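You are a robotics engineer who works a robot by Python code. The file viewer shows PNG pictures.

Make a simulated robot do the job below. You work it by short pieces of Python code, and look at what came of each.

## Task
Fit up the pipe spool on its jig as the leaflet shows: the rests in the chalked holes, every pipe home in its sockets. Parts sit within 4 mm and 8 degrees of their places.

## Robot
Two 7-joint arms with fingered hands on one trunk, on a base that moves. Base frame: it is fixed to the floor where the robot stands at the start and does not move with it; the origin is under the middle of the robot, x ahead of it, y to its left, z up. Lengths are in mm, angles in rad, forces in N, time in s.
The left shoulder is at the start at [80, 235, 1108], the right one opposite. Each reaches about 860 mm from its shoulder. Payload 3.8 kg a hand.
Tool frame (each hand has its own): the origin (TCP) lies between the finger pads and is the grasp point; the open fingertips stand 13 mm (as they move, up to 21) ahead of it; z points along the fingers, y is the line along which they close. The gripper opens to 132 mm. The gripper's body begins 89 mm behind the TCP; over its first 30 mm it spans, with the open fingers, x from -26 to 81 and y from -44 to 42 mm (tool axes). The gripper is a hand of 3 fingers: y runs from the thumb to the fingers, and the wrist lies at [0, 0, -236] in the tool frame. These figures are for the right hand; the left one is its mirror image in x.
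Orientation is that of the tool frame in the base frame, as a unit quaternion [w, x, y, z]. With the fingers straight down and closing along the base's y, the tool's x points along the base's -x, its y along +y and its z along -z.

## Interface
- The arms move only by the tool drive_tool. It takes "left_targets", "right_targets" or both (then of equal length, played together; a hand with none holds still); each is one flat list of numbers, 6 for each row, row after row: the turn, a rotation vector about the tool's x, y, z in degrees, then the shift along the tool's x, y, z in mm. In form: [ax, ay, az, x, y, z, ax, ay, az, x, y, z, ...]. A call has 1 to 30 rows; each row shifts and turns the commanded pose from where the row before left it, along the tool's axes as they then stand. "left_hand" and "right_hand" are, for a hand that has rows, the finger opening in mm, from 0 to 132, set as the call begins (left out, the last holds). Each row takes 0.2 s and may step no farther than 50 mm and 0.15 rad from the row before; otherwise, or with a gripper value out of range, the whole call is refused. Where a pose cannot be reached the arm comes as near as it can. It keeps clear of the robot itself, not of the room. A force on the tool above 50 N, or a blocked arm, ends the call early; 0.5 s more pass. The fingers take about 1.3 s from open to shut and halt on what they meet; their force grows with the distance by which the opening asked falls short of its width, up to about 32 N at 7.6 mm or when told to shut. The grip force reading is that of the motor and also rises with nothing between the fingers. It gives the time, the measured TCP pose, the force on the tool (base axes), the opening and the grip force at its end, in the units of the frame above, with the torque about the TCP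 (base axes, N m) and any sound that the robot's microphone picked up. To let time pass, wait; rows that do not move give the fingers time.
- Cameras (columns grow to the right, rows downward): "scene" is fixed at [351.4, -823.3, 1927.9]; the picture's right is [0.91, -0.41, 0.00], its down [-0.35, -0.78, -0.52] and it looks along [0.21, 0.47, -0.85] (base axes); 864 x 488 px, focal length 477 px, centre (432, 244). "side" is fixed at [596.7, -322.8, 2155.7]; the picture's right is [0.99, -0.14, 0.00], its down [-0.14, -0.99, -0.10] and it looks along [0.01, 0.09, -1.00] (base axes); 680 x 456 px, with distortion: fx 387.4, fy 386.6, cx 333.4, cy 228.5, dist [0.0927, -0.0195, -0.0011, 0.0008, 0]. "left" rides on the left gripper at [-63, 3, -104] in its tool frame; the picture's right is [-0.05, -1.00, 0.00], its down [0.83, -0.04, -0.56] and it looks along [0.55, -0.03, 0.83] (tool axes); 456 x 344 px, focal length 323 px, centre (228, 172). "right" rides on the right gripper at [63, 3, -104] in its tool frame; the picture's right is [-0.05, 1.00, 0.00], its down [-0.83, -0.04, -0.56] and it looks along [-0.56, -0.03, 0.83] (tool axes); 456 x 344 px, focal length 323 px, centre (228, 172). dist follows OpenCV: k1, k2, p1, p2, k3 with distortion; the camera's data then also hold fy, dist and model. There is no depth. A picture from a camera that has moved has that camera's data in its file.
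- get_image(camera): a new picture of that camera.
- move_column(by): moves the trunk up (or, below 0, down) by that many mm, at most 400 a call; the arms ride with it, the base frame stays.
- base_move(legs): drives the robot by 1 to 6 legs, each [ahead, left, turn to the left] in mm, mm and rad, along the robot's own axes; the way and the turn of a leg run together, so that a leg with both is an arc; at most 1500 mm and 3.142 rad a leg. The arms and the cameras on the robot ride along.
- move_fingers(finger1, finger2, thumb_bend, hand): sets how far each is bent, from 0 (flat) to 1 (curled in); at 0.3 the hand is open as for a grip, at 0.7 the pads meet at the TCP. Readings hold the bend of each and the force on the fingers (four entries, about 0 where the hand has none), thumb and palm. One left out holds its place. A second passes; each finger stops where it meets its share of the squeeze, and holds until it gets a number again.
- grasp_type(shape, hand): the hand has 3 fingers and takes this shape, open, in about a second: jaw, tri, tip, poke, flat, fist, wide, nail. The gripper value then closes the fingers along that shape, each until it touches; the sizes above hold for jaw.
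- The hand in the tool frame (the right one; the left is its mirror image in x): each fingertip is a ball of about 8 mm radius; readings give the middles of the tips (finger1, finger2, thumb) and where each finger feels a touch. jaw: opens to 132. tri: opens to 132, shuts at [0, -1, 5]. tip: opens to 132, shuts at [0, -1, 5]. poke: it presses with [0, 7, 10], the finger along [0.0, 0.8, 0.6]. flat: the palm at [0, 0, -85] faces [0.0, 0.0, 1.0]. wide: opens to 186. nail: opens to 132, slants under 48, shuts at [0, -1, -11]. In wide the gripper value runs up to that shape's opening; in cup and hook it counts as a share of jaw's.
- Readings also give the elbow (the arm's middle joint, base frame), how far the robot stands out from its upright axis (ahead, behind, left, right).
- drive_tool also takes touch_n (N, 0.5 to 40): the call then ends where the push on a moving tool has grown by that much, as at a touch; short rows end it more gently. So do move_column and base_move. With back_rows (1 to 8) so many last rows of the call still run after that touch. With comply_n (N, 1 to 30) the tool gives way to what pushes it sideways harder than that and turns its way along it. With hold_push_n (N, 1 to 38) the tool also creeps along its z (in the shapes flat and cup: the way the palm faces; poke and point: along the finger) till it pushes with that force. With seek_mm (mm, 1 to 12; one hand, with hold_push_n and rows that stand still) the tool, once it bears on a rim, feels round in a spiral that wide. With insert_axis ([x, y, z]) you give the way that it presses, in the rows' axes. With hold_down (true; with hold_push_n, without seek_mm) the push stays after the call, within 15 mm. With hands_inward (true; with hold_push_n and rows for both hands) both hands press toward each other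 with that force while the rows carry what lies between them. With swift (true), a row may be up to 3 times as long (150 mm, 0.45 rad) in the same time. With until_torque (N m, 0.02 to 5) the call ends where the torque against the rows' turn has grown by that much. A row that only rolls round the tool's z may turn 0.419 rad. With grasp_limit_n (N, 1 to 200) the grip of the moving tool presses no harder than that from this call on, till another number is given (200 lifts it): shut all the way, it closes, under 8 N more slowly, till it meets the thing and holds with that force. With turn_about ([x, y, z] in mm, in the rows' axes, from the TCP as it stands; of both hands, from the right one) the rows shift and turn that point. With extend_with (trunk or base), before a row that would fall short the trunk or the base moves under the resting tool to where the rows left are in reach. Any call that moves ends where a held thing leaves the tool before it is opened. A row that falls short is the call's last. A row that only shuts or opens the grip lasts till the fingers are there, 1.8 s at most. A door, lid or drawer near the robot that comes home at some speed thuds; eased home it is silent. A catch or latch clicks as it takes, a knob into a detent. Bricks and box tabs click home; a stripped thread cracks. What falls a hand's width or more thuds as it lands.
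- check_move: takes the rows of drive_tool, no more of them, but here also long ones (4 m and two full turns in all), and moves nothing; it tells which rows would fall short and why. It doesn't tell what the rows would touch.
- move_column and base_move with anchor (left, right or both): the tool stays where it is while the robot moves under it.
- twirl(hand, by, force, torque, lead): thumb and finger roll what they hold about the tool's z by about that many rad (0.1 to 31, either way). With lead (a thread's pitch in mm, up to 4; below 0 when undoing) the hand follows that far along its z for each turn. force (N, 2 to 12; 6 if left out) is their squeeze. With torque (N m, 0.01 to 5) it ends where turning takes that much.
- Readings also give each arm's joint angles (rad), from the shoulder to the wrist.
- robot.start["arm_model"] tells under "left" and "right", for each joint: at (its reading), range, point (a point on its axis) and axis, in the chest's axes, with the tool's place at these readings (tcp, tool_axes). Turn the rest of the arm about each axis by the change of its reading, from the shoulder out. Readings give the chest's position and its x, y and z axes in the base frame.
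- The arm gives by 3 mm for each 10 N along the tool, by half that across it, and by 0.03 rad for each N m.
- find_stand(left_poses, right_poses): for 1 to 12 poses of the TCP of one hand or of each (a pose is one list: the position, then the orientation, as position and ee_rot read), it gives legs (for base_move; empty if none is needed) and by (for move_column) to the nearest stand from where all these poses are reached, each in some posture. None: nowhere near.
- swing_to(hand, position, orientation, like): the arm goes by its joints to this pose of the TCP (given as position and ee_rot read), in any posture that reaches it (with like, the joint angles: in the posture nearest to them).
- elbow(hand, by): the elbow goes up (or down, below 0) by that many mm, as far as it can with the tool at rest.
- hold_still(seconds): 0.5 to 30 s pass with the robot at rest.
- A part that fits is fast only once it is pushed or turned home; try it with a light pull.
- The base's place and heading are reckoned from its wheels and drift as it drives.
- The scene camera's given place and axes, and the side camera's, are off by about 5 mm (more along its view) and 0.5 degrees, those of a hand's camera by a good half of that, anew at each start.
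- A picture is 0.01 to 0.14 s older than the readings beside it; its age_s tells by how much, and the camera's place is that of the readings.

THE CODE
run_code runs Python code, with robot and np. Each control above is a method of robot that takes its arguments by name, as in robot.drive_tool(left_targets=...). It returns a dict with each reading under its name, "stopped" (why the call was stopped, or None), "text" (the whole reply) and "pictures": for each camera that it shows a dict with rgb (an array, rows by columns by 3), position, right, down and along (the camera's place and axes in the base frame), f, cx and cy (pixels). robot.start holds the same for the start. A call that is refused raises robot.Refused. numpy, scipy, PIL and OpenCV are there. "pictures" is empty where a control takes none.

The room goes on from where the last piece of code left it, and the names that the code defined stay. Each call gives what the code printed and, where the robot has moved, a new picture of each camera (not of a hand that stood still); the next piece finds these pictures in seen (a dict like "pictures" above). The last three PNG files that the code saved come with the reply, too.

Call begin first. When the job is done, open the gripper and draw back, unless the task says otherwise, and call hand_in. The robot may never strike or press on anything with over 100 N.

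Request:
begin()

```text
The code runs in /workdir/runs/start0.
clock: 0.0
left_position: [514.4, 150.7, 988.1]
left_ee_rot: [-0.001, 0.0, 1.0, 0.0]
left_contact_force: [-1.1, -0.5, -0.8]
left_wrist_torque: [-0.01, 0.01, -0.01]
left_grip_width: 131.9
left_finger_force: 0.0
left_shape: jaw
left_bend: [0.3, 0.3, 0.3]
left_finger forces: [0.0, 0.0, 0.0, 0.1, 0.0, 0.0]
left_fingertips: [[-12.4, 74.2, 4.5], [11.6, 74.9, 4.9], [0.6, -75.6, 3.6]]
left_joint angles: [1.871, 1.023, -1.004, 1.684, -1.454, 1.834, -0.464]
left_elbow: [362.5, 397.3, 1142.1]
right_position: [276.4, -129.5, 1185.9]
right_ee_rot: [0.0, 0.0, 1.0, 0.001]
right_contact_force: [0.9, -0.2, -0.1]
right_wrist_torque: [-0.01, 0.03, 0.03]
right_grip_width: 131.9
right_finger_force: 0.2
right_shape: jaw
right_bend: [0.3, 0.3, 0.3]
right_finger forces: [0.1, 0.1, 0.0, 0.0, 0.0, 0.0]
right_fingertips: [[11.8, 74.2, 4.0], [-11.5, 74.3, 4.9], [-0.1, -75.2, 4.0]]
right_joint angles: [2.45, 1.168, -0.902, 2.037, 2.449, -1.944, 0.147]
right_elbow: [297.2, -398.8, 1292.7]
trunk travel left (down, up): [-400.0, 82.0]
robot x, y, heading: [-0.4, 2.0, -0.003]
stands out: [602.0, 280.0, 465.0, 470.0]
chest position: [34.5, -0.9, 1101.4]
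chest axes: [[0.9148, 0.0, -0.4039], [0.0, 1.0, 0.0], [0.4039, 0.0, 0.9148]]
at 0 s; pictures: scene, right, left, side
```

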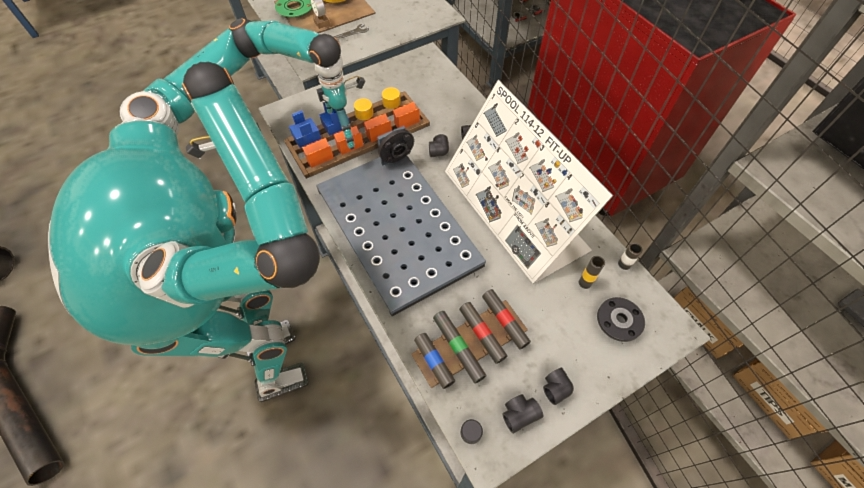

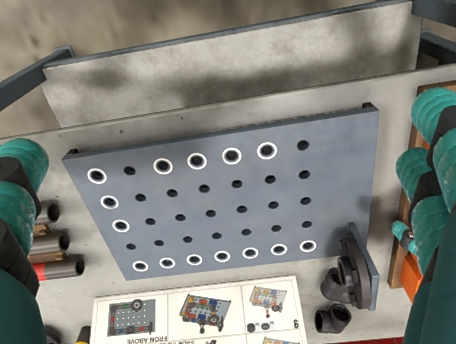

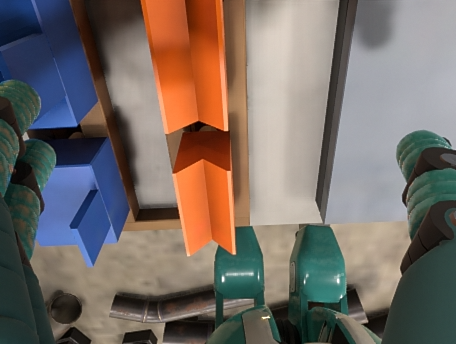

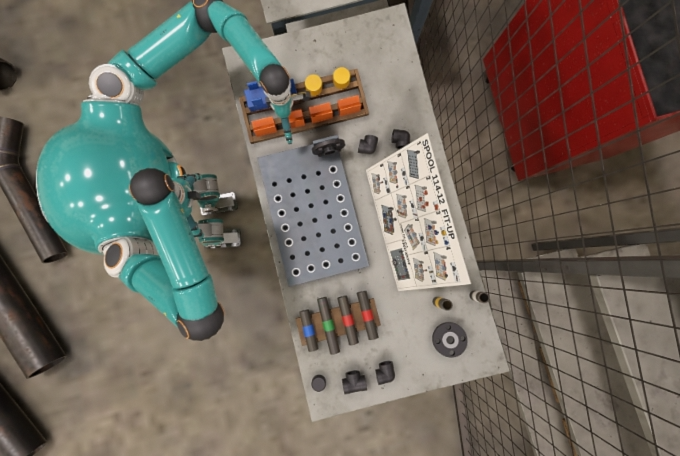

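```python
from PIL import Image
import cv2, os
S=robot.start
print(S.keys())
for k,p in S['pictures'].items():
    print(k,{a:(b if a!='rgb' else b.shape) for a,b in p.items()})
print(S['arm_model'])
def crop(p,box,sc,name):
    im=Image.fromarray(p['rgb'] if isinstance(p,dict) else p).crop(box)
    im=im.resize((int(im.width*sc),int(im.height*sc)),Image.LANCZOS); im.save(name)
crop(S['pictures']['scene'],(430,70,630,290),5,'a.png')
crop(S['pictures']['scene'],(270,70,530,320),4,'b.png')
crop(S['pictures']['side'],(220,40,520,420),3,'c.png')
```

```text
dict_keys(['stopped', 'text', 'clock', 'left_position', 'left_ee_rot', 'left_contact_force', 'left_wrist_torque', 'left_grip_width', 'left_finger_force', 'left_shape', 'left_bend', 'left_finger forces', 'left_fingertips', 'left_joint angles', 'left_elbow', 'right_position', 'right_ee_rot', 'right_contact_force', 'right_wrist_torque', 'right_grip_width', 'right_finger_force', 'right_shape', 'right_bend', 'right_finger forces', 'right_fingertips', 'right_joint angles', 'right_elbow', 'trunk travel left (down, up)', 'robot x, y, heading', 'stands out', 'chest position', 'chest axes', 'pictures', 'arm_model'])
scene {'position': array([ 351.4, -823.3, 1927.9]), 'right': array([ 0.9109, -0.4126,  0.    ]), 'down': array([-0.3522, -0.7776, -0.5208]), 'along': array([ 0.2149,  0.4744, -0.8537]), 'f': 476.7, 'cx': 432.0, 'cy': 244.0, 'age_s': 0.029, 'rgb': (488, 864, 3)}
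right {'position': array([ 211. , -126.2, 1290.2]), 'right': array([5.410e-02, 9.986e-01, 5.000e-04]), 'down': array([ 0.8307, -0.0453,  0.5549]), 'along': array([ 0.5541, -0.0296, -0.832 ]), 'f': 322.8, 'cx': 228.0, 'cy': 172.0, 'age_s': 0.036, 'rgb': (344, 456, 3)}
left {'position': array([ 577. ,  154.7, 1092.4]), 'right': array([ 0.0535, -0.9985, -0.0012]), 'down': array([-0.8299, -0.0451,  0.5561]), 'along': array([-0.5553, -0.0287, -0.8312]), 'f': 322.8, 'cx': 228.0, 'cy': 172.0, 'age_s': 0.019, 'rgb': (344, 456, 3)}
side {'position': array([ 596.7, -322.8, 2155.7]), 'right': array([ 0.9904, -0.1382,  0.    ]), 'down': array([-0.1376, -0.9859, -0.0956]), 'along': array([ 0.0132,  0.0947, -0.9954]), 'f': 387.4, 'cx': 333.4, 'cy': 228.5, 'fy': 386.6, 'dist': array([ 0.0927, -0.0195, -0.0011,  0.0008,  0.    ]), 'model': 'radial', 'age_s': 0.045, 'rgb': (456, 680, 3)}
{'left': {'at': [1.87117, 1.02276, -1.00322, 1.68337, -1.45299, 1.83382, -0.46443], 'range': [[-1.15192, 2.96706], [-0.40143, 2.56563], [-2.56563, 2.56563], [0.03491, 2.51327], [-2.86234, 2.86234], [-2.00713, 2.00713], [-3.00197, 3.00197]], 'point': [[20.0, 173.9, 0.0], [39.5, 235.1, 25.3], [108.8, 289.9, 64.7], [281.5, 393.9, 170.3], [331.5, 325.6, 223.1], [390.4, 151.0, 306.6], [412.6, 151.0, 256.3]], 'axis': [[0.0, -0.9553, -0.2955], [-0.2959, -0.2823, 0.9126], [-0.7164, -0.5663, -0.4075], [0.5892, -0.1782, -0.7881], [-0.2909, 0.8632, -0.4127], [0.8178, 0.4481, 0.361], [-0.4038, 0.0001, 0.9148]], 'slides': [False, False, False, False, False, False, False], 'tcp': [485.8, 150.9, 90.4], 'tool_axes': [[-0.9148, -0.0002, -0.4038], [-0.0002, 1.0, -0.0001], [0.4038, -0.0001, -0.9148]]}, 'right': {'at': [2.45114, 1.16693, -0.90251, 2.03645, 2.4494, -1.94465, 0.14643], 'range': [[-1.15192, 2.96706], [-0.40143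, 2.56563], [-2.56563, 2.56563], [0.03491, 2.51327], [-2.86234, 2.86234], [-2.00713, 2.00713], [-3.00197, 3.00197]], 'point': [[20.0, -173.9, 0.0], [33.0, -232.2, 34.5], [72.9, -288.4, 102.4], [163.0, -397.7, 280.6], [146.8, -315.6, 334.8], [91.9, -129.3, 391.7], [114.1, -129.2, 341.4]], 'axis': [[0.0, -0.9553, 0.2955], [0.7709, -0.1882, -0.6085], [0.4122, -0.5808, 0.7019], [-0.9059, -0.343, 0.2482], [-0.2714, 0.9204, 0.2813], [0.9048, 0.1444, 0.4006], [0.4046, 0.0019, -0.9145]], 'slides': [False, False, False, False, False, False, False], 'tcp': [187.5, -128.8, 175.5], 'tool_axes': [[-0.9145, 0.0016, -0.4046], [0.0007, 1.0, 0.0024], [0.4046, 0.0019, -0.9145]]}}
at 0 s; pictures: a.png, b.png, c.png
```

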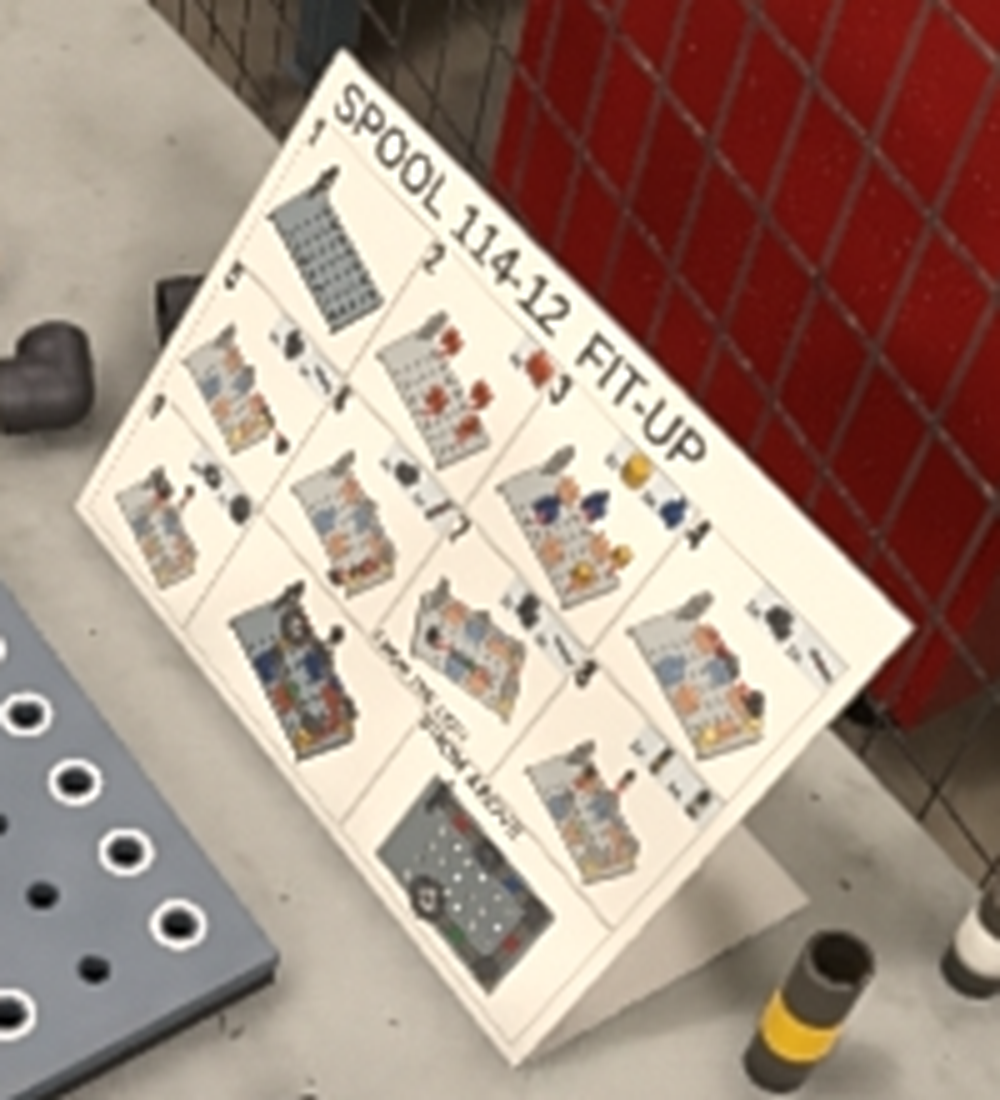

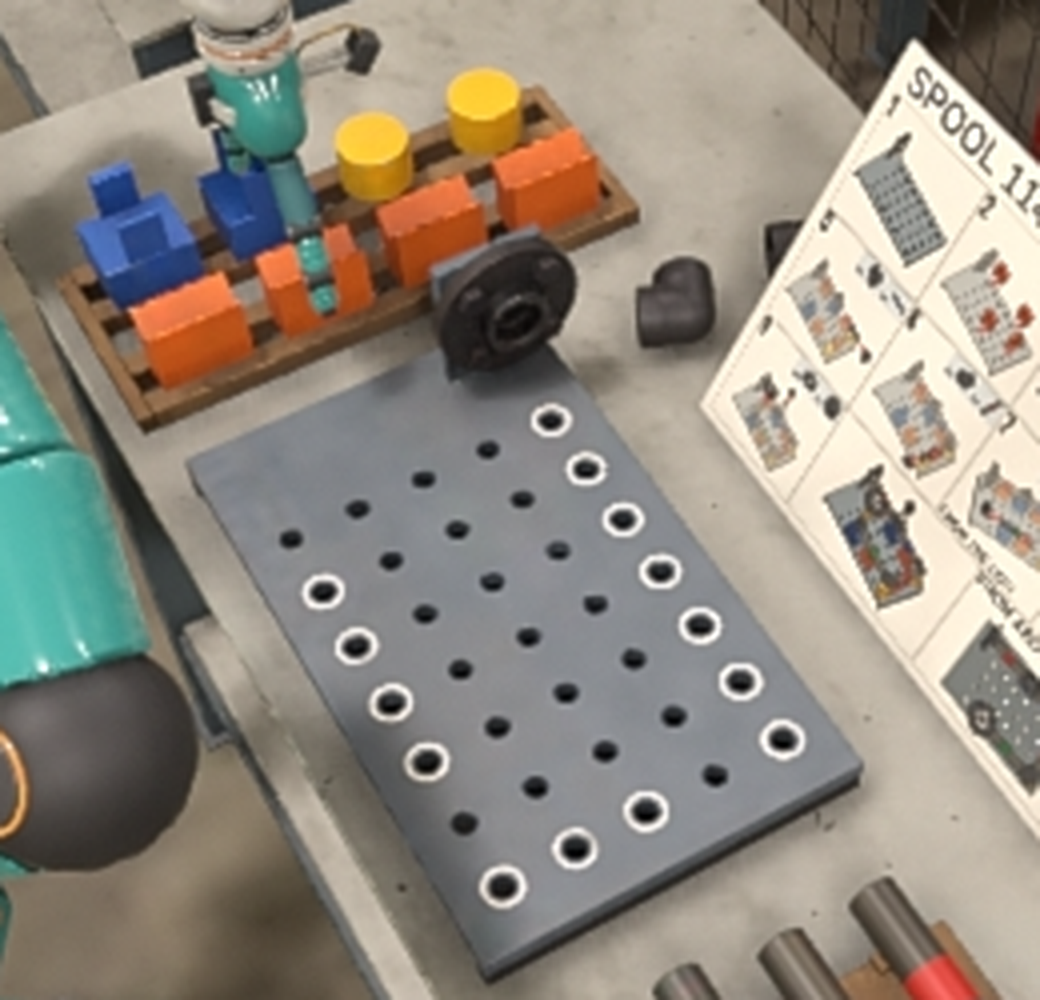

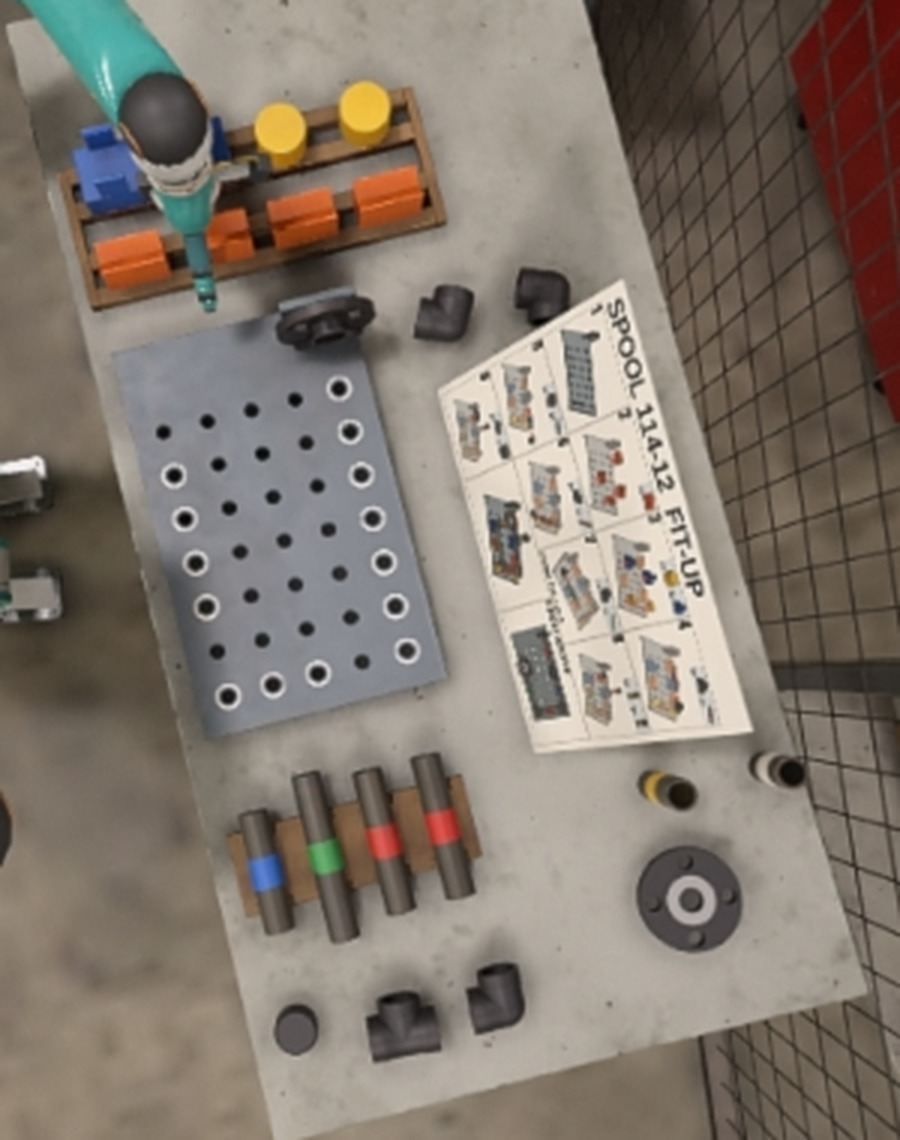

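```python
from scipy.spatial.transform import Rotation as Rot
np.set_printoptions(precision=1,suppress=True,linewidth=160)
def camR(p): return np.array([p['right'],p['down'],p['along']],float)
def ray(p,u,v):
    if 'dist' in p:
        K=np.array([[p['f'],0,p['cx']],[0,p['fy'],p['cy']],[0,0,1.]])
        x,y=cv2.undistortPoints(np.array([[[u,v]]],float),K,np.array(p['dist'],float))[0,0]
    else: x,y=(u-p['cx'])/p['f'],(v-p['cy'])/p['f']
    d=camR(p).T@np.array([x,y,1.]); return np.array(p['position'],float),d/np.linalg.norm(d)
def onz(p,u,v,z):
    o,d=ray(p,u,v); return o+d*(z-o[2])/d[2]
def proj(p,X):
    X=np.atleast_2d(np.array(X,float)); c=(X-p['position'])@camR(p).T
    if 'dist' in p:
        K=np.array([[p['f'],0,p['cx']],[0,p['fy'],p['cy']],[0,0,1.]])
        return cv2.projectPoints(c,np.zeros(3),np.zeros(3),K,np.array(p['dist'],float))[0][:,0]
    return np.c_[c[:,0]/c[:,2]*p['f']+p['cx'],c[:,1]/c[:,2]*p['f']+p['cy']]
def tri(*obs):
    A=np.zeros((3,3));b=np.zeros(3)
    for p,u,v in obs:
        o,d=ray(p,u,v);M=np.eye(3)-np.outer(d,d);A+=M;b+=M@o
    X=np.linalg.solve(A,b)
    return X,[round(float(np.linalg.norm(np.cross(X-ray(p,u,v)[0],ray(p,u,v)[1]))),1) for p,u,v in obs]
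P0=S['pictures']; sc,sd,rc=P0['scene'],P0['side'],P0['right']
A=lambda u,v:(sc,430+u/5,70+v/5)
B=lambda u,v:(sc,270+u/4,70+v/4)
C=lambda u,v:(sd,220+u/3,40+v/3)
print('hole far-left',tri(B(550,420),C(338,388),(rc,308,246)))
print('hole far-right',tri(B(782,739),C(407,650),(rc,140,266)))
print('hole near-right',tri(B(502,886),C(228,696),(rc,96,176)))
print('hole near-left',tri(B(290,539),C(163,432),(rc,303,146)))
print('leaf TL',tri(A(343,48),C(623,280)))
print('leaf TR',tri(A(913,628),C(751,732)))
print('leaf BR',tri(A(515,1065),C(535,752)))
print('leaf BL',tri(A(77,510),C(439,391)))
print('yellow',tri(B(373,143),C(281,128)),tri(B(484,97),C(365,108)))
print('table corner',tri((sc,710,337),(sd,508,371)))
```

```text
hole far-left (array([641.6,  -8.2, 888.8]), [3.6, 3.9, 0.8])
hole far-right (array([ 673.5, -309.3,  893.4]), [3.1, 5.5, 3.2])
hole near-right (array([ 474.1, -332.2,  893.8]), [3.4, 6.0, 5.3])
hole near-left (array([442.5, -29.7, 884.8]), [2.9, 3.4, 1.2])
leaf TL (array([ 902.1,   -4.1, 1122.9]), [3.1, 3.1])
leaf TR (array([ 948.6, -421. , 1119.6]), [4.1, 4.1])
leaf BR (array([ 800.8, -435.4,  857.4]), [3.7, 3.7])
leaf BL (array([755.6, -17.9, 854. ]), [3.1, 3.1])
yellow (array([619.1, 287.1, 902.5]), [3.8, 3.8]) (array([713.9, 294.5, 906.9]), [3.7, 3.7])
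table corner (array([1101.6, -728.7,  861.8]), [5.7, 5.7])
at 0 s; pictures: none, as the robot has not moved
```

```python
last=dict(S)
def upd(r):
    global last
    last=dict(last); last.update({k:v for k,v in r.items()}); return r
def q2R(q): return Rot.from_quat([q[1],q[2],q[3],q[0]]).as_matrix()
def R2q(R):
    q=Rot.from_matrix(R).as_quat(); return [float(q[3]),float(q[0]),float(q[1]),float(q[2])]
def pose(h): return np.array(last[h+'_position'],float),q2R(last[h+'_ee_rot'])
def mkrows(p0,R0,wps,step=40,astep=0.13):
    rows=[];p=p0.copy();R=R0.copy()
    for p1,R1 in wps:
        p1=np.array(p1,float)
        if R1 is None:R1=R
        rv=Rot.from_matrix(R.T@R1).as_rotvec()
        n=int(max(1,np.ceil(np.linalg.norm(p1-p)/step),np.ceil(np.linalg.norm(rv)/astep)))
        dp=(p1-p)/n; dR=Rot.from_rotvec(rv/n).as_matrix()
        for i in range(n):
            rows.append(list(np.degrees(rv/n))+list(R.T@dp)); R=R@dR; p=p+dp
    return rows
def flat(rows): return [float(x) for r in rows for x in r]
def st(h,r=None):
    r=r or last
    p,R=pose(h)
    print(h,'t=%.1f'%last['clock'],'pos',p,'z',np.round(R[:,2],3).tolist(),'y',np.round(R[:,1],3).tolist(),'F',last[h+'_contact_force'],'T',last[h+'_wrist_torque'],'w',last[h+'_grip_width'],'gf',last[h+'_finger_force'],'stop:',r.get('stopped'))
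def drive(h,rows,grip=None,**kw):
    r=None
    for i in range(0,len(rows),30):
        a={h+'_targets':flat(rows[i:i+30])}
        if grip is not None:a[h+'_hand']=float(grip)
        r=upd(robot.drive_tool(**a,**kw))
        if r['stopped']:break
    return r
def go(h,p1,R1=None,grip=None,step=40,astep=0.13,quiet=False,**kw):
    p,R=pose(h)
    r=drive(h,mkrows(p,R,[(p1,R1)],step,astep),grip,**kw)
    if not quiet: st(h,r)
    return r
def chk(h,wps):
    p,R=pose(h); rows=mkrows(p,R,wps,1000,3)
    r=robot.check_move(**{h+'_targets':flat(rows)}); print(r['text']); return r
def Rz(a): return Rot.from_euler('z',a,degrees=True).as_matrix()
def Ry(a): return Rot.from_euler('y',a,degrees=True).as_matrix()
def Rx(a): return Rot.from_euler('x',a,degrees=True).as_matrix()
RD=np.diag([-1.,1,-1])
def img(c):
    r=robot.get_image(camera=c); return r['pictures'][c]
def show(p,name,sc=2.5,rot=0,box=None):
    im=Image.fromarray(p['rgb'])
    if box: im=im.crop(box)
    im=im.resize((int(im.width*sc),int(im.height*sc)),Image.LANCZOS)
    if rot: im=im.rotate(rot,expand=True)
    im.save(name)
CAM={'right':np.array([63,3,-104.]),'left':np.array([-63,3,-104.])}
go('left',[514,170,1130])
lc=np.array([852,-220,988.]); ln=np.array([-0.87,-0.096,0.485]); lr=np.array([0.11,-0.994,0]); lu=np.array([0.485,0.05,0.874])
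Rl=Rz(6.3+3)@Ry(-27)@RD
print(Rl@np.array([-0.56,-0.03,0.83]))
tp=lc+ln*330-Rl@CAM['right']
print(tp)
chk('right',[(tp,Rl)])
```

```text
left t=1.3 pos [ 513.4  171.9 1129.5] z [-0.002, -0.002, -1.0] y [-0.0, 1.0, -0.002] F [0.0, -0.1, 0.3] T [0.01, -0.02, -0.03] w 131.9 gf 0.0 stop: None
[ 0.9  0.1 -0.5]
[ 667.4 -237.9 1084. ]
every row is in reach
right fingertips at the last pose, as now bent (base frame): [[646.0, -166.0, 1073.0], [668.0, -163.0, 1084.0], [680.0, -312.0, 1080.0]]
at 1 s; pictures: scene, left, side
```

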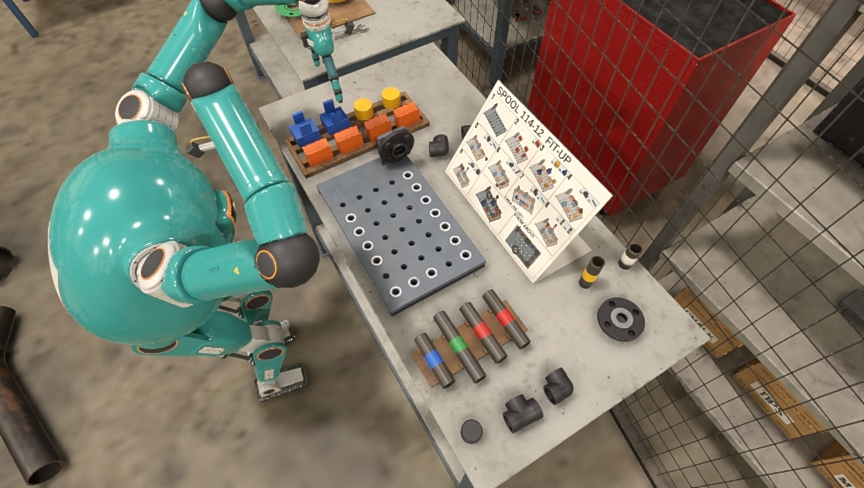

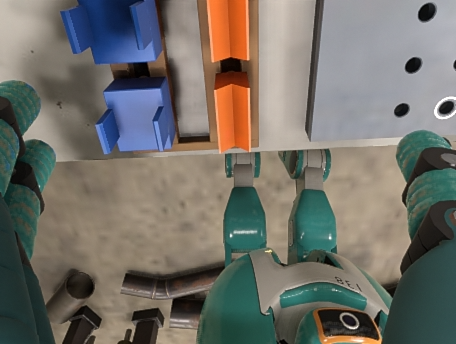

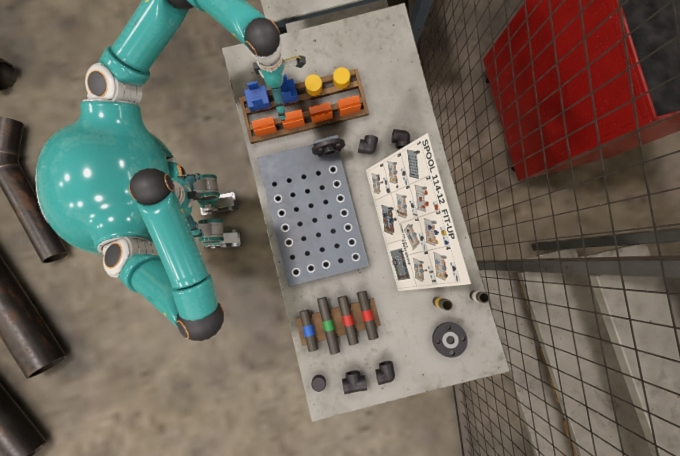

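```python
np.set_printoptions(precision=2,suppress=True,linewidth=160)
go('right',tp,Rl)
upd(robot.grasp_type(shape='wide',hand='right'))
L0=img('right'); show(L0,'a.png',2.6,180)
```

```text
right t=4.0 pos [ 665.7 -239.  1082.3] z [0.441, 0.073, -0.894] y [-0.164, 0.986, 0.0] F [-0.3, 0.2, 0.2] T [-0.04, 0.01, -0.02] w 131.9 gf 0.0 stop: None
at 5 s; pictures: scene, right, side, a.png
```

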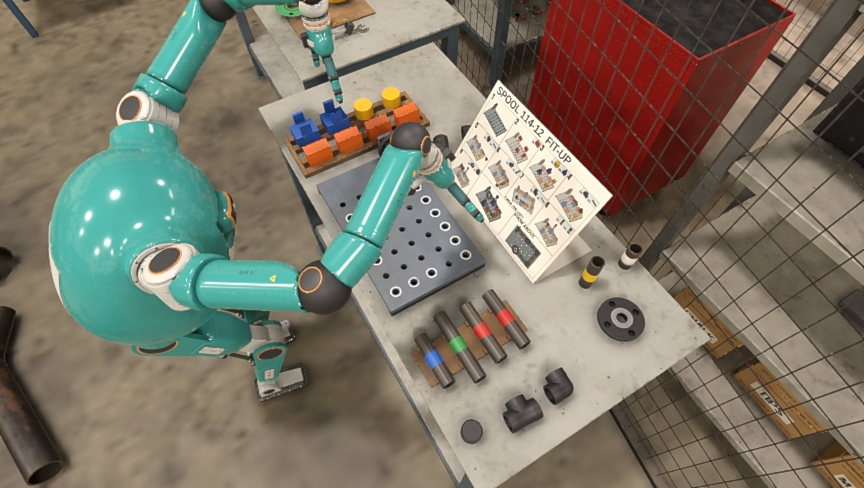

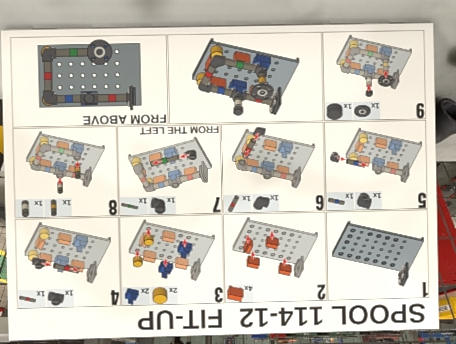

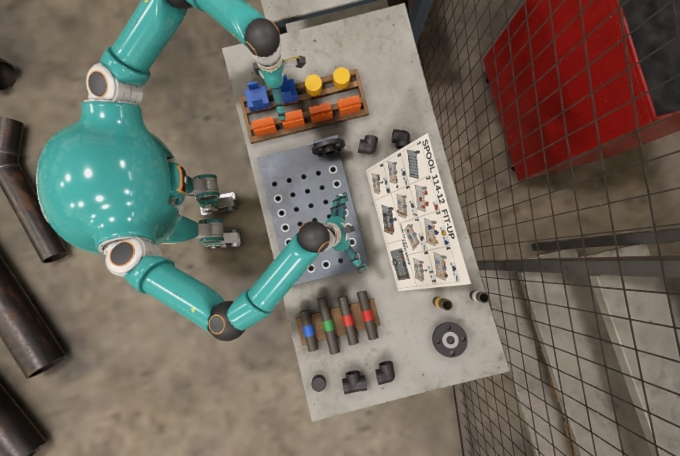

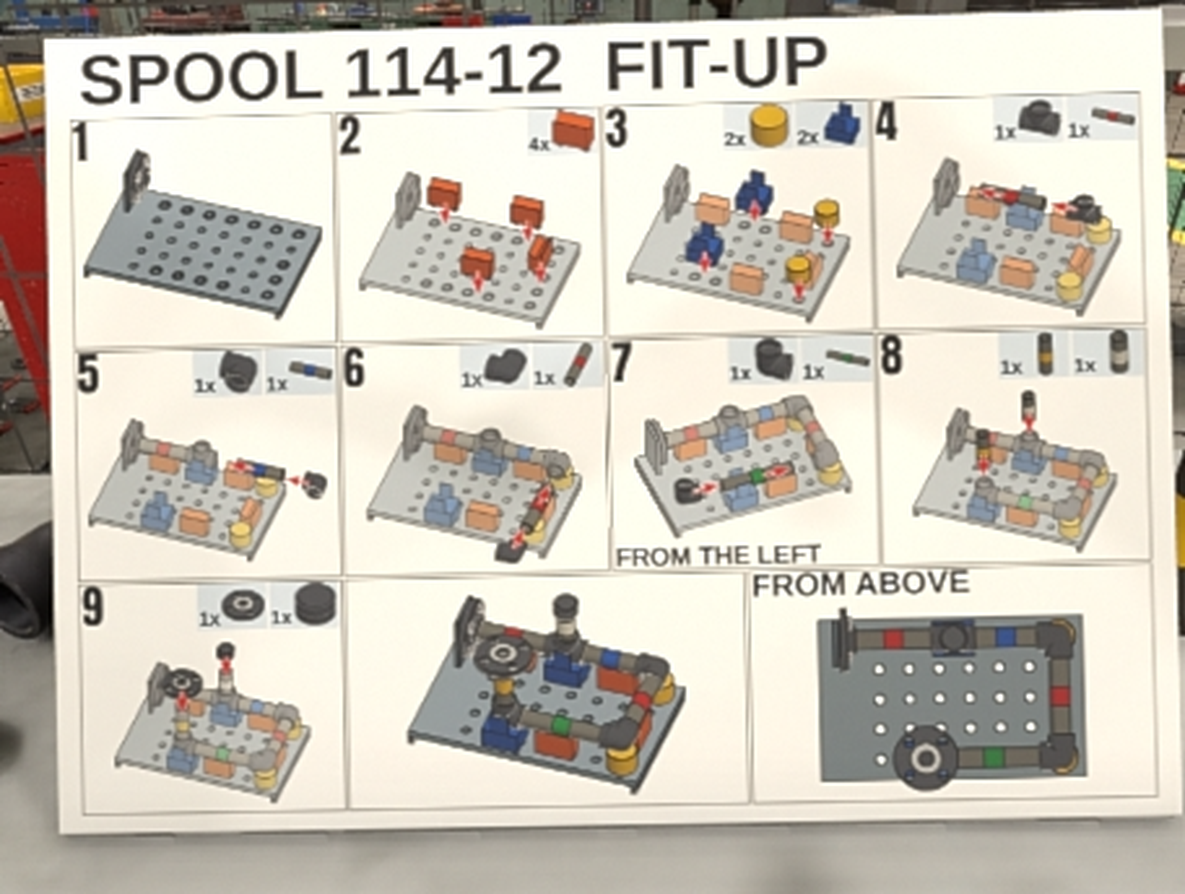

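```python
LQ=[]
for i,(a,b) in enumerate([(-90,50),(95,50),(95,-65),(-90,-65)]):
    go('right',lc+ln*185+lr*a+lu*b-Rl@CAM['right'],Rl)
    LQ.append(img('right'))
show(LQ[0],'a.png',2.8,180);show(LQ[1],'b.png',2.8,180);show(LQ[2],'c.png',2.8,180)
```

```text
right t=6.8 pos [ 785.6 -148.6 1061.2] z [0.45, 0.08, -0.89] y [-0.163, 0.987, 0.006] F [0.4, -0.5, 0.6] T [-0.01, 0.01, 0.0] w 185.4 gf 0.1 stop: None
right t=7.2 pos [ 786.4 -160.8 1061.6] z [0.45, 0.08, -0.89] y [-0.163, 0.987, 0.006] F [-0.7, 0.0, -0.2] T [0.02, -0.01, -0.04] w 185.4 gf 0.1 stop: None
right t=9.0 pos [ 774.2 -320.3  956.8] z [0.451, 0.066, -0.89] y [-0.158, 0.987, -0.007] F [0.8, 0.6, -0.3] T [-0.03, -0.02, 0.03] w 185.4 gf 0.0 stop: None
right t=10.5 pos [ 750.4 -139.   956.4] z [0.443, 0.076, -0.893] y [-0.159, 0.987, 0.005] F [-0.4, -0.5, 0.0] T [0.01, -0.04, -0.04] w 185.4 gf 0.0 stop: None
at 11 s; pictures: scene, right, side, a.png, b.png, c.png
```

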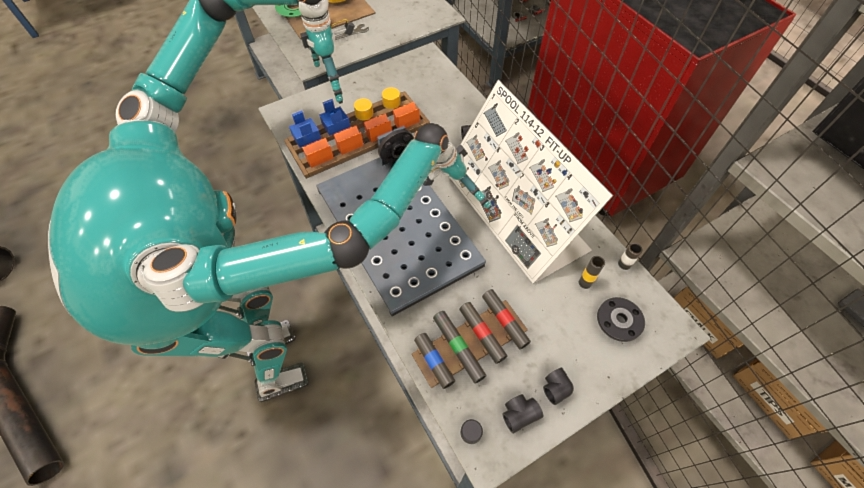

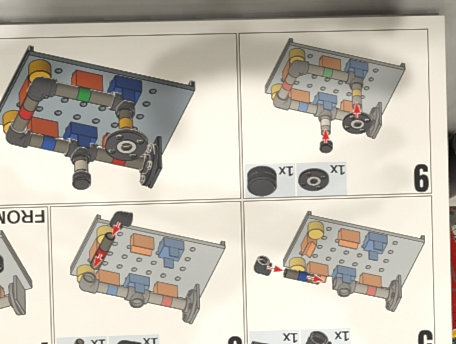

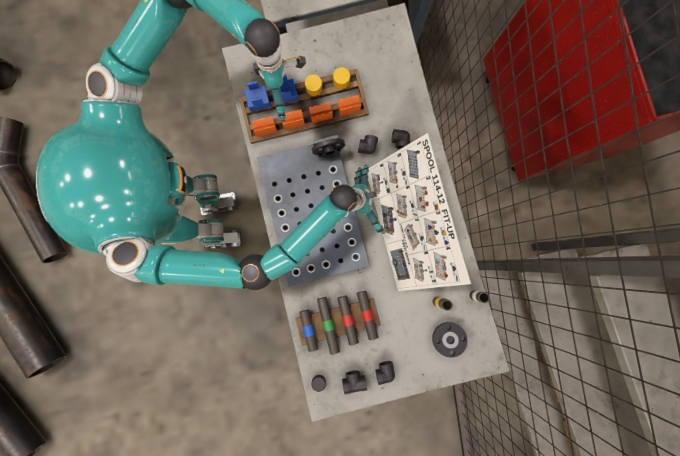

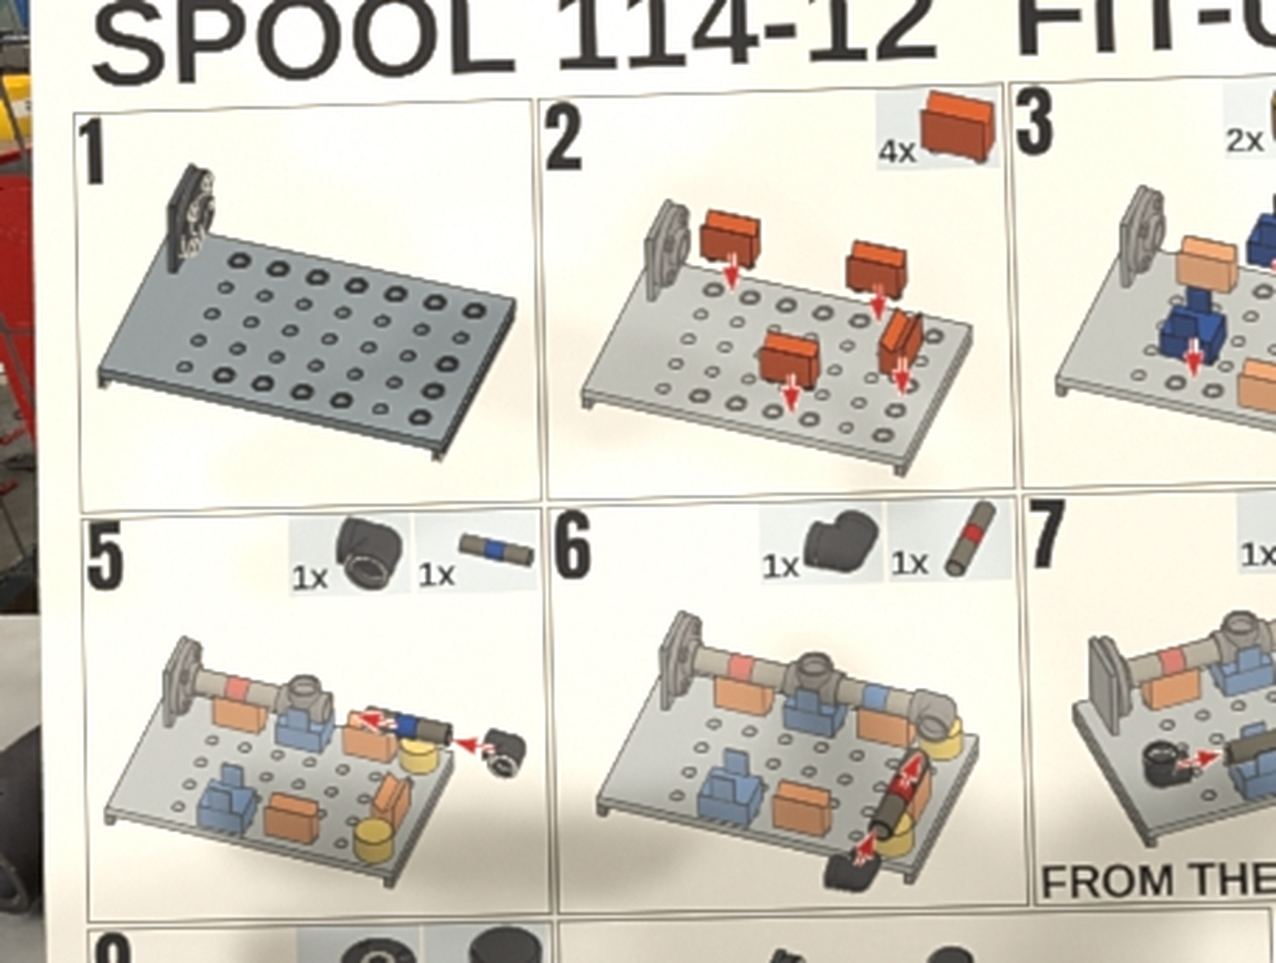

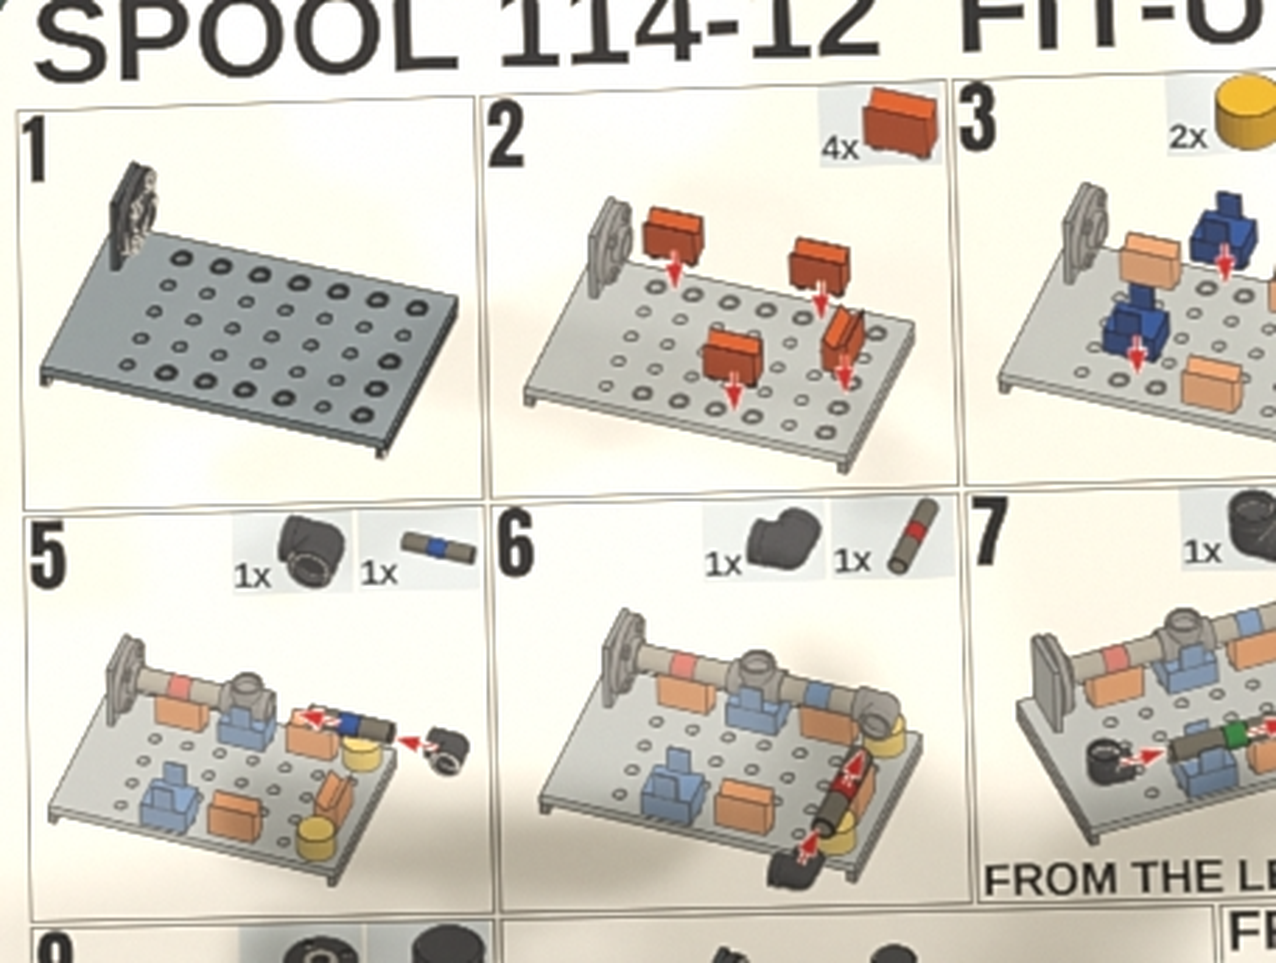

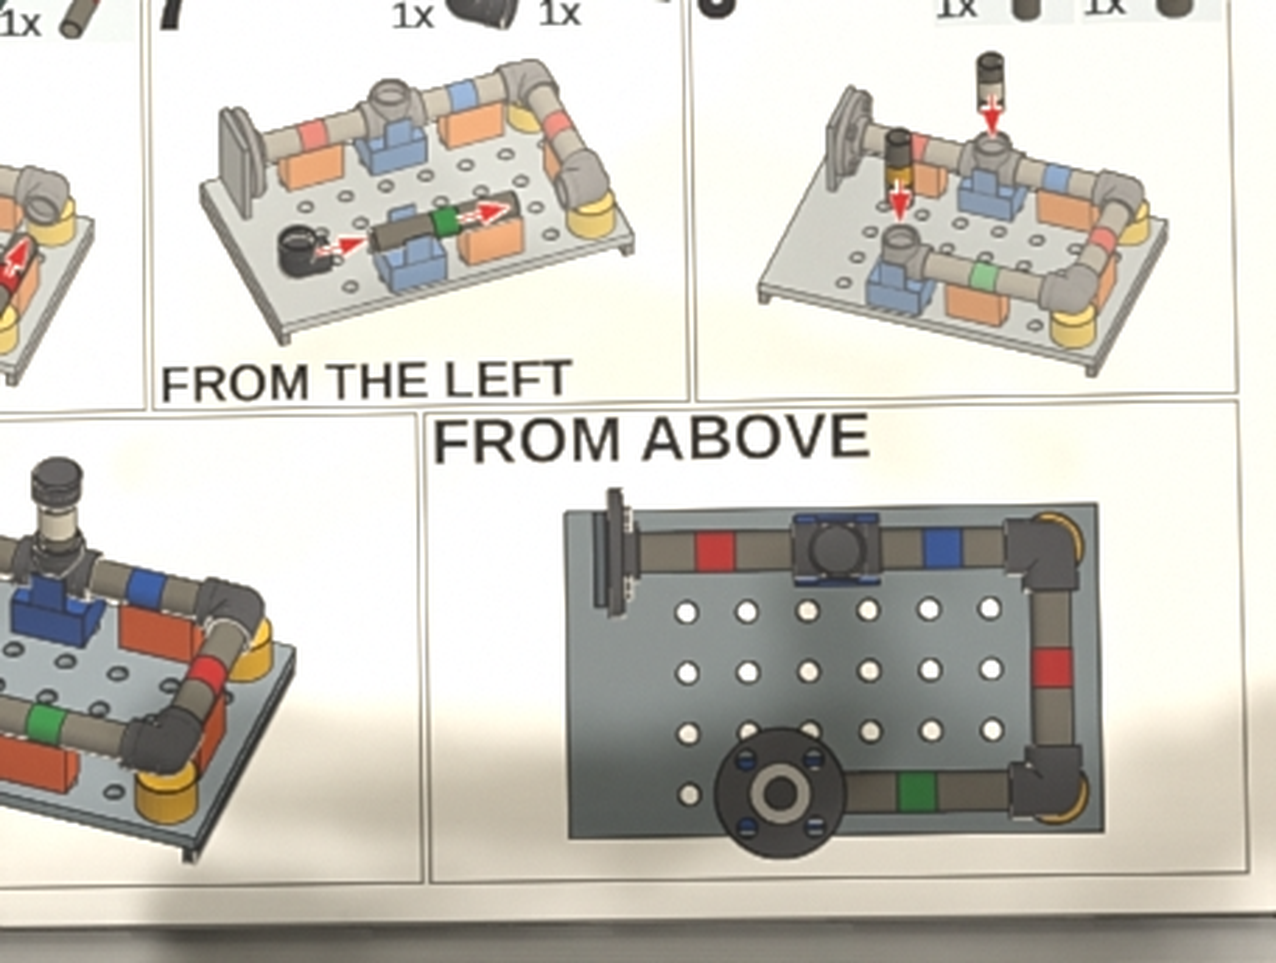

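```python
show(LQ[3],'a.png',2.8,180)
```

```text
at 11 s; pictures: a.png
```

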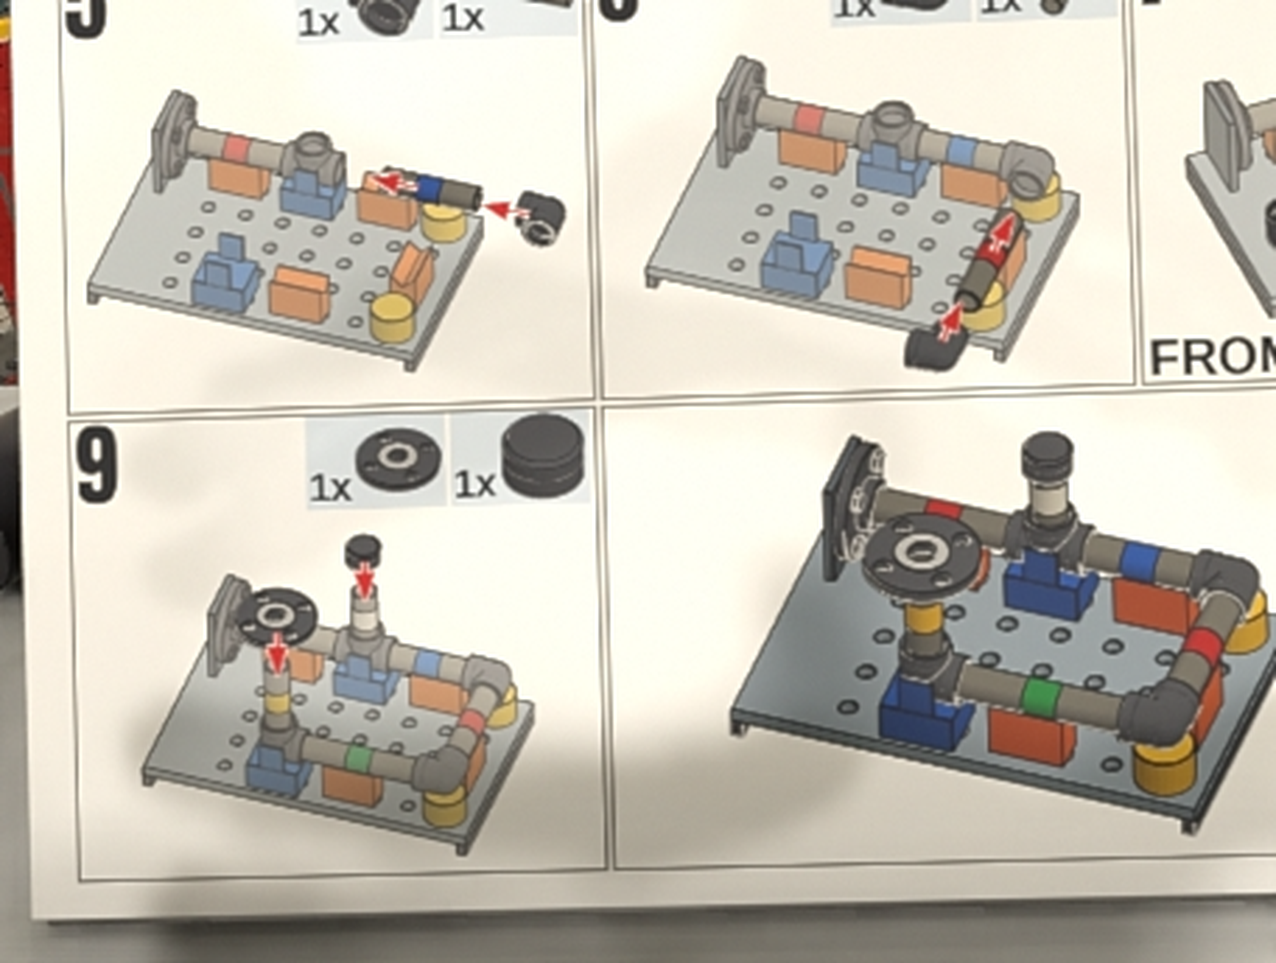

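```python
def go(h,p1,R1=None,grip=None,step=40,astep=0.13,quiet=False,**kw):
    p,R=pose(h)
    r=drive(h,mkrows(p,R,[(p1,R1)],step,astep),grip,**kw)
    if not quiet: st(h,r)
    if np.linalg.norm(pose(h)[0]-np.array(p1))>5 and not r['stopped']:
        print('SHORT:',[l for l in r['text'].split('\n') if not (l.startswith('left_') or l.startswith('right_'))])
    return r
r=go('right',lc+ln*195+lr*95+lu*50-Rl@CAM['right'],Rl)
print(r['text'])
LQ[1]=img('right');show(LQ[1],'a.png',2.8,180)
```

```text
right t=12.0 pos [ 795.4 -253.8 1027. ] z [0.452, 0.075, -0.889] y [-0.16, 0.987, 0.002] F [-0.1, 0.5, 0.4] T [0.02, 0.02, -0.01] w 185.4 gf 0.1 stop: None
SHORT: ['clock: 12.0', 'right hand out of reach, approached as far as the arm can: row 4 (row 4: the arm is stretched; short by 4.0 mm and 0.0 rad)', "right joints allow a turn about the tool's z of: [4.712, -1.396]", 'trunk travel left (down, up): [-400.0, 82.0]', 'robot x, y, heading: [-0.4, 2.0, -0.003]', 'stands out: [817.0, 280.0, 449.0, 368.0]', 'chest position: [32.2, -0.2, 1101.3]', 'chest axes: [[0.9155, -0.0001, -0.4024], [0.0, 1.0, -0.0002], [0.4024, 0.0002, 0.9155]]']
clock: 12.0
left_position: [513.6, 171.4, 1129.5]
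left_ee_rot: [-0.001, 0.0, 1.0, 0.0]
left_contact_force: [-0.6, -0.2, 0.2]
left_wrist_torque: [-0.01, 0.01, 0.02]
left_grip_width: 131.9
left_finger_force: 0.0
left_shape: jaw
left_bend: [0.3, 0.3, 0.3]
left_finger forces: [0.1, 0.0, 0.0, 0.0, 0.0, 0.1]
left_fingertips: [[-12.4, 74.2, 4.5], [11.6, 74.9, 4.9], [0.6, -75.6, 3.6]]
left_joint angles: [2.372, 1.098, -1.365, 1.443, -1.136, 1.871, -0.635]
left_elbow: [328.7, 382.0, 1265.0]
right_position: [795.4, -253.8, 1027.0]
right_ee_rot: [0.235, -0.078, 0.969, 0.02]
right_contact_force: [-0.1, 0.5, 0.4]
right_wrist_torque: [0.02, 0.02, -0.01]
right_grip_width: 185.4
right_finger_force: 0.1
right_shape: wide
right_bend: [0.02, 0.02, 0.0]
right_finger forces: [0.1, 0.0, 0.0, 0.1, 0.1, 0.0]
right_fingertips: [[12.4, 102.2, -12.6], [-11.8, 102.1, -13.2], [-0.6, -101.2, -15.8]]
right_joint angles: [2.115, 0.607, -1.166, 0.169, 1.499, -1.314, -1.709]
right_elbow: [395.6, -249.0, 1175.8]
right hand out of reach, approached as far as the arm can: row 4 (row 4: the arm is stretched; short by 4.0 mm and 0.0 rad)
right joints allow a turn about the tool's z of: [4.712, -1.396]
trunk travel left (down, up): [-400.0, 82.0]
robot x, y, heading: [-0.4, 2.0, -0.003]
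stands out: [817.0, 280.0, 449.0, 368.0]
chest position: [32.2, -0.2, 1101.3]
chest axes: [[0.9155, -0.0001, -0.4024], [0.0, 1.0, -0.0002], [0.4024, 0.0002, 0.9155]]
at 12 s; pictures: scene, right, side, a.png
```

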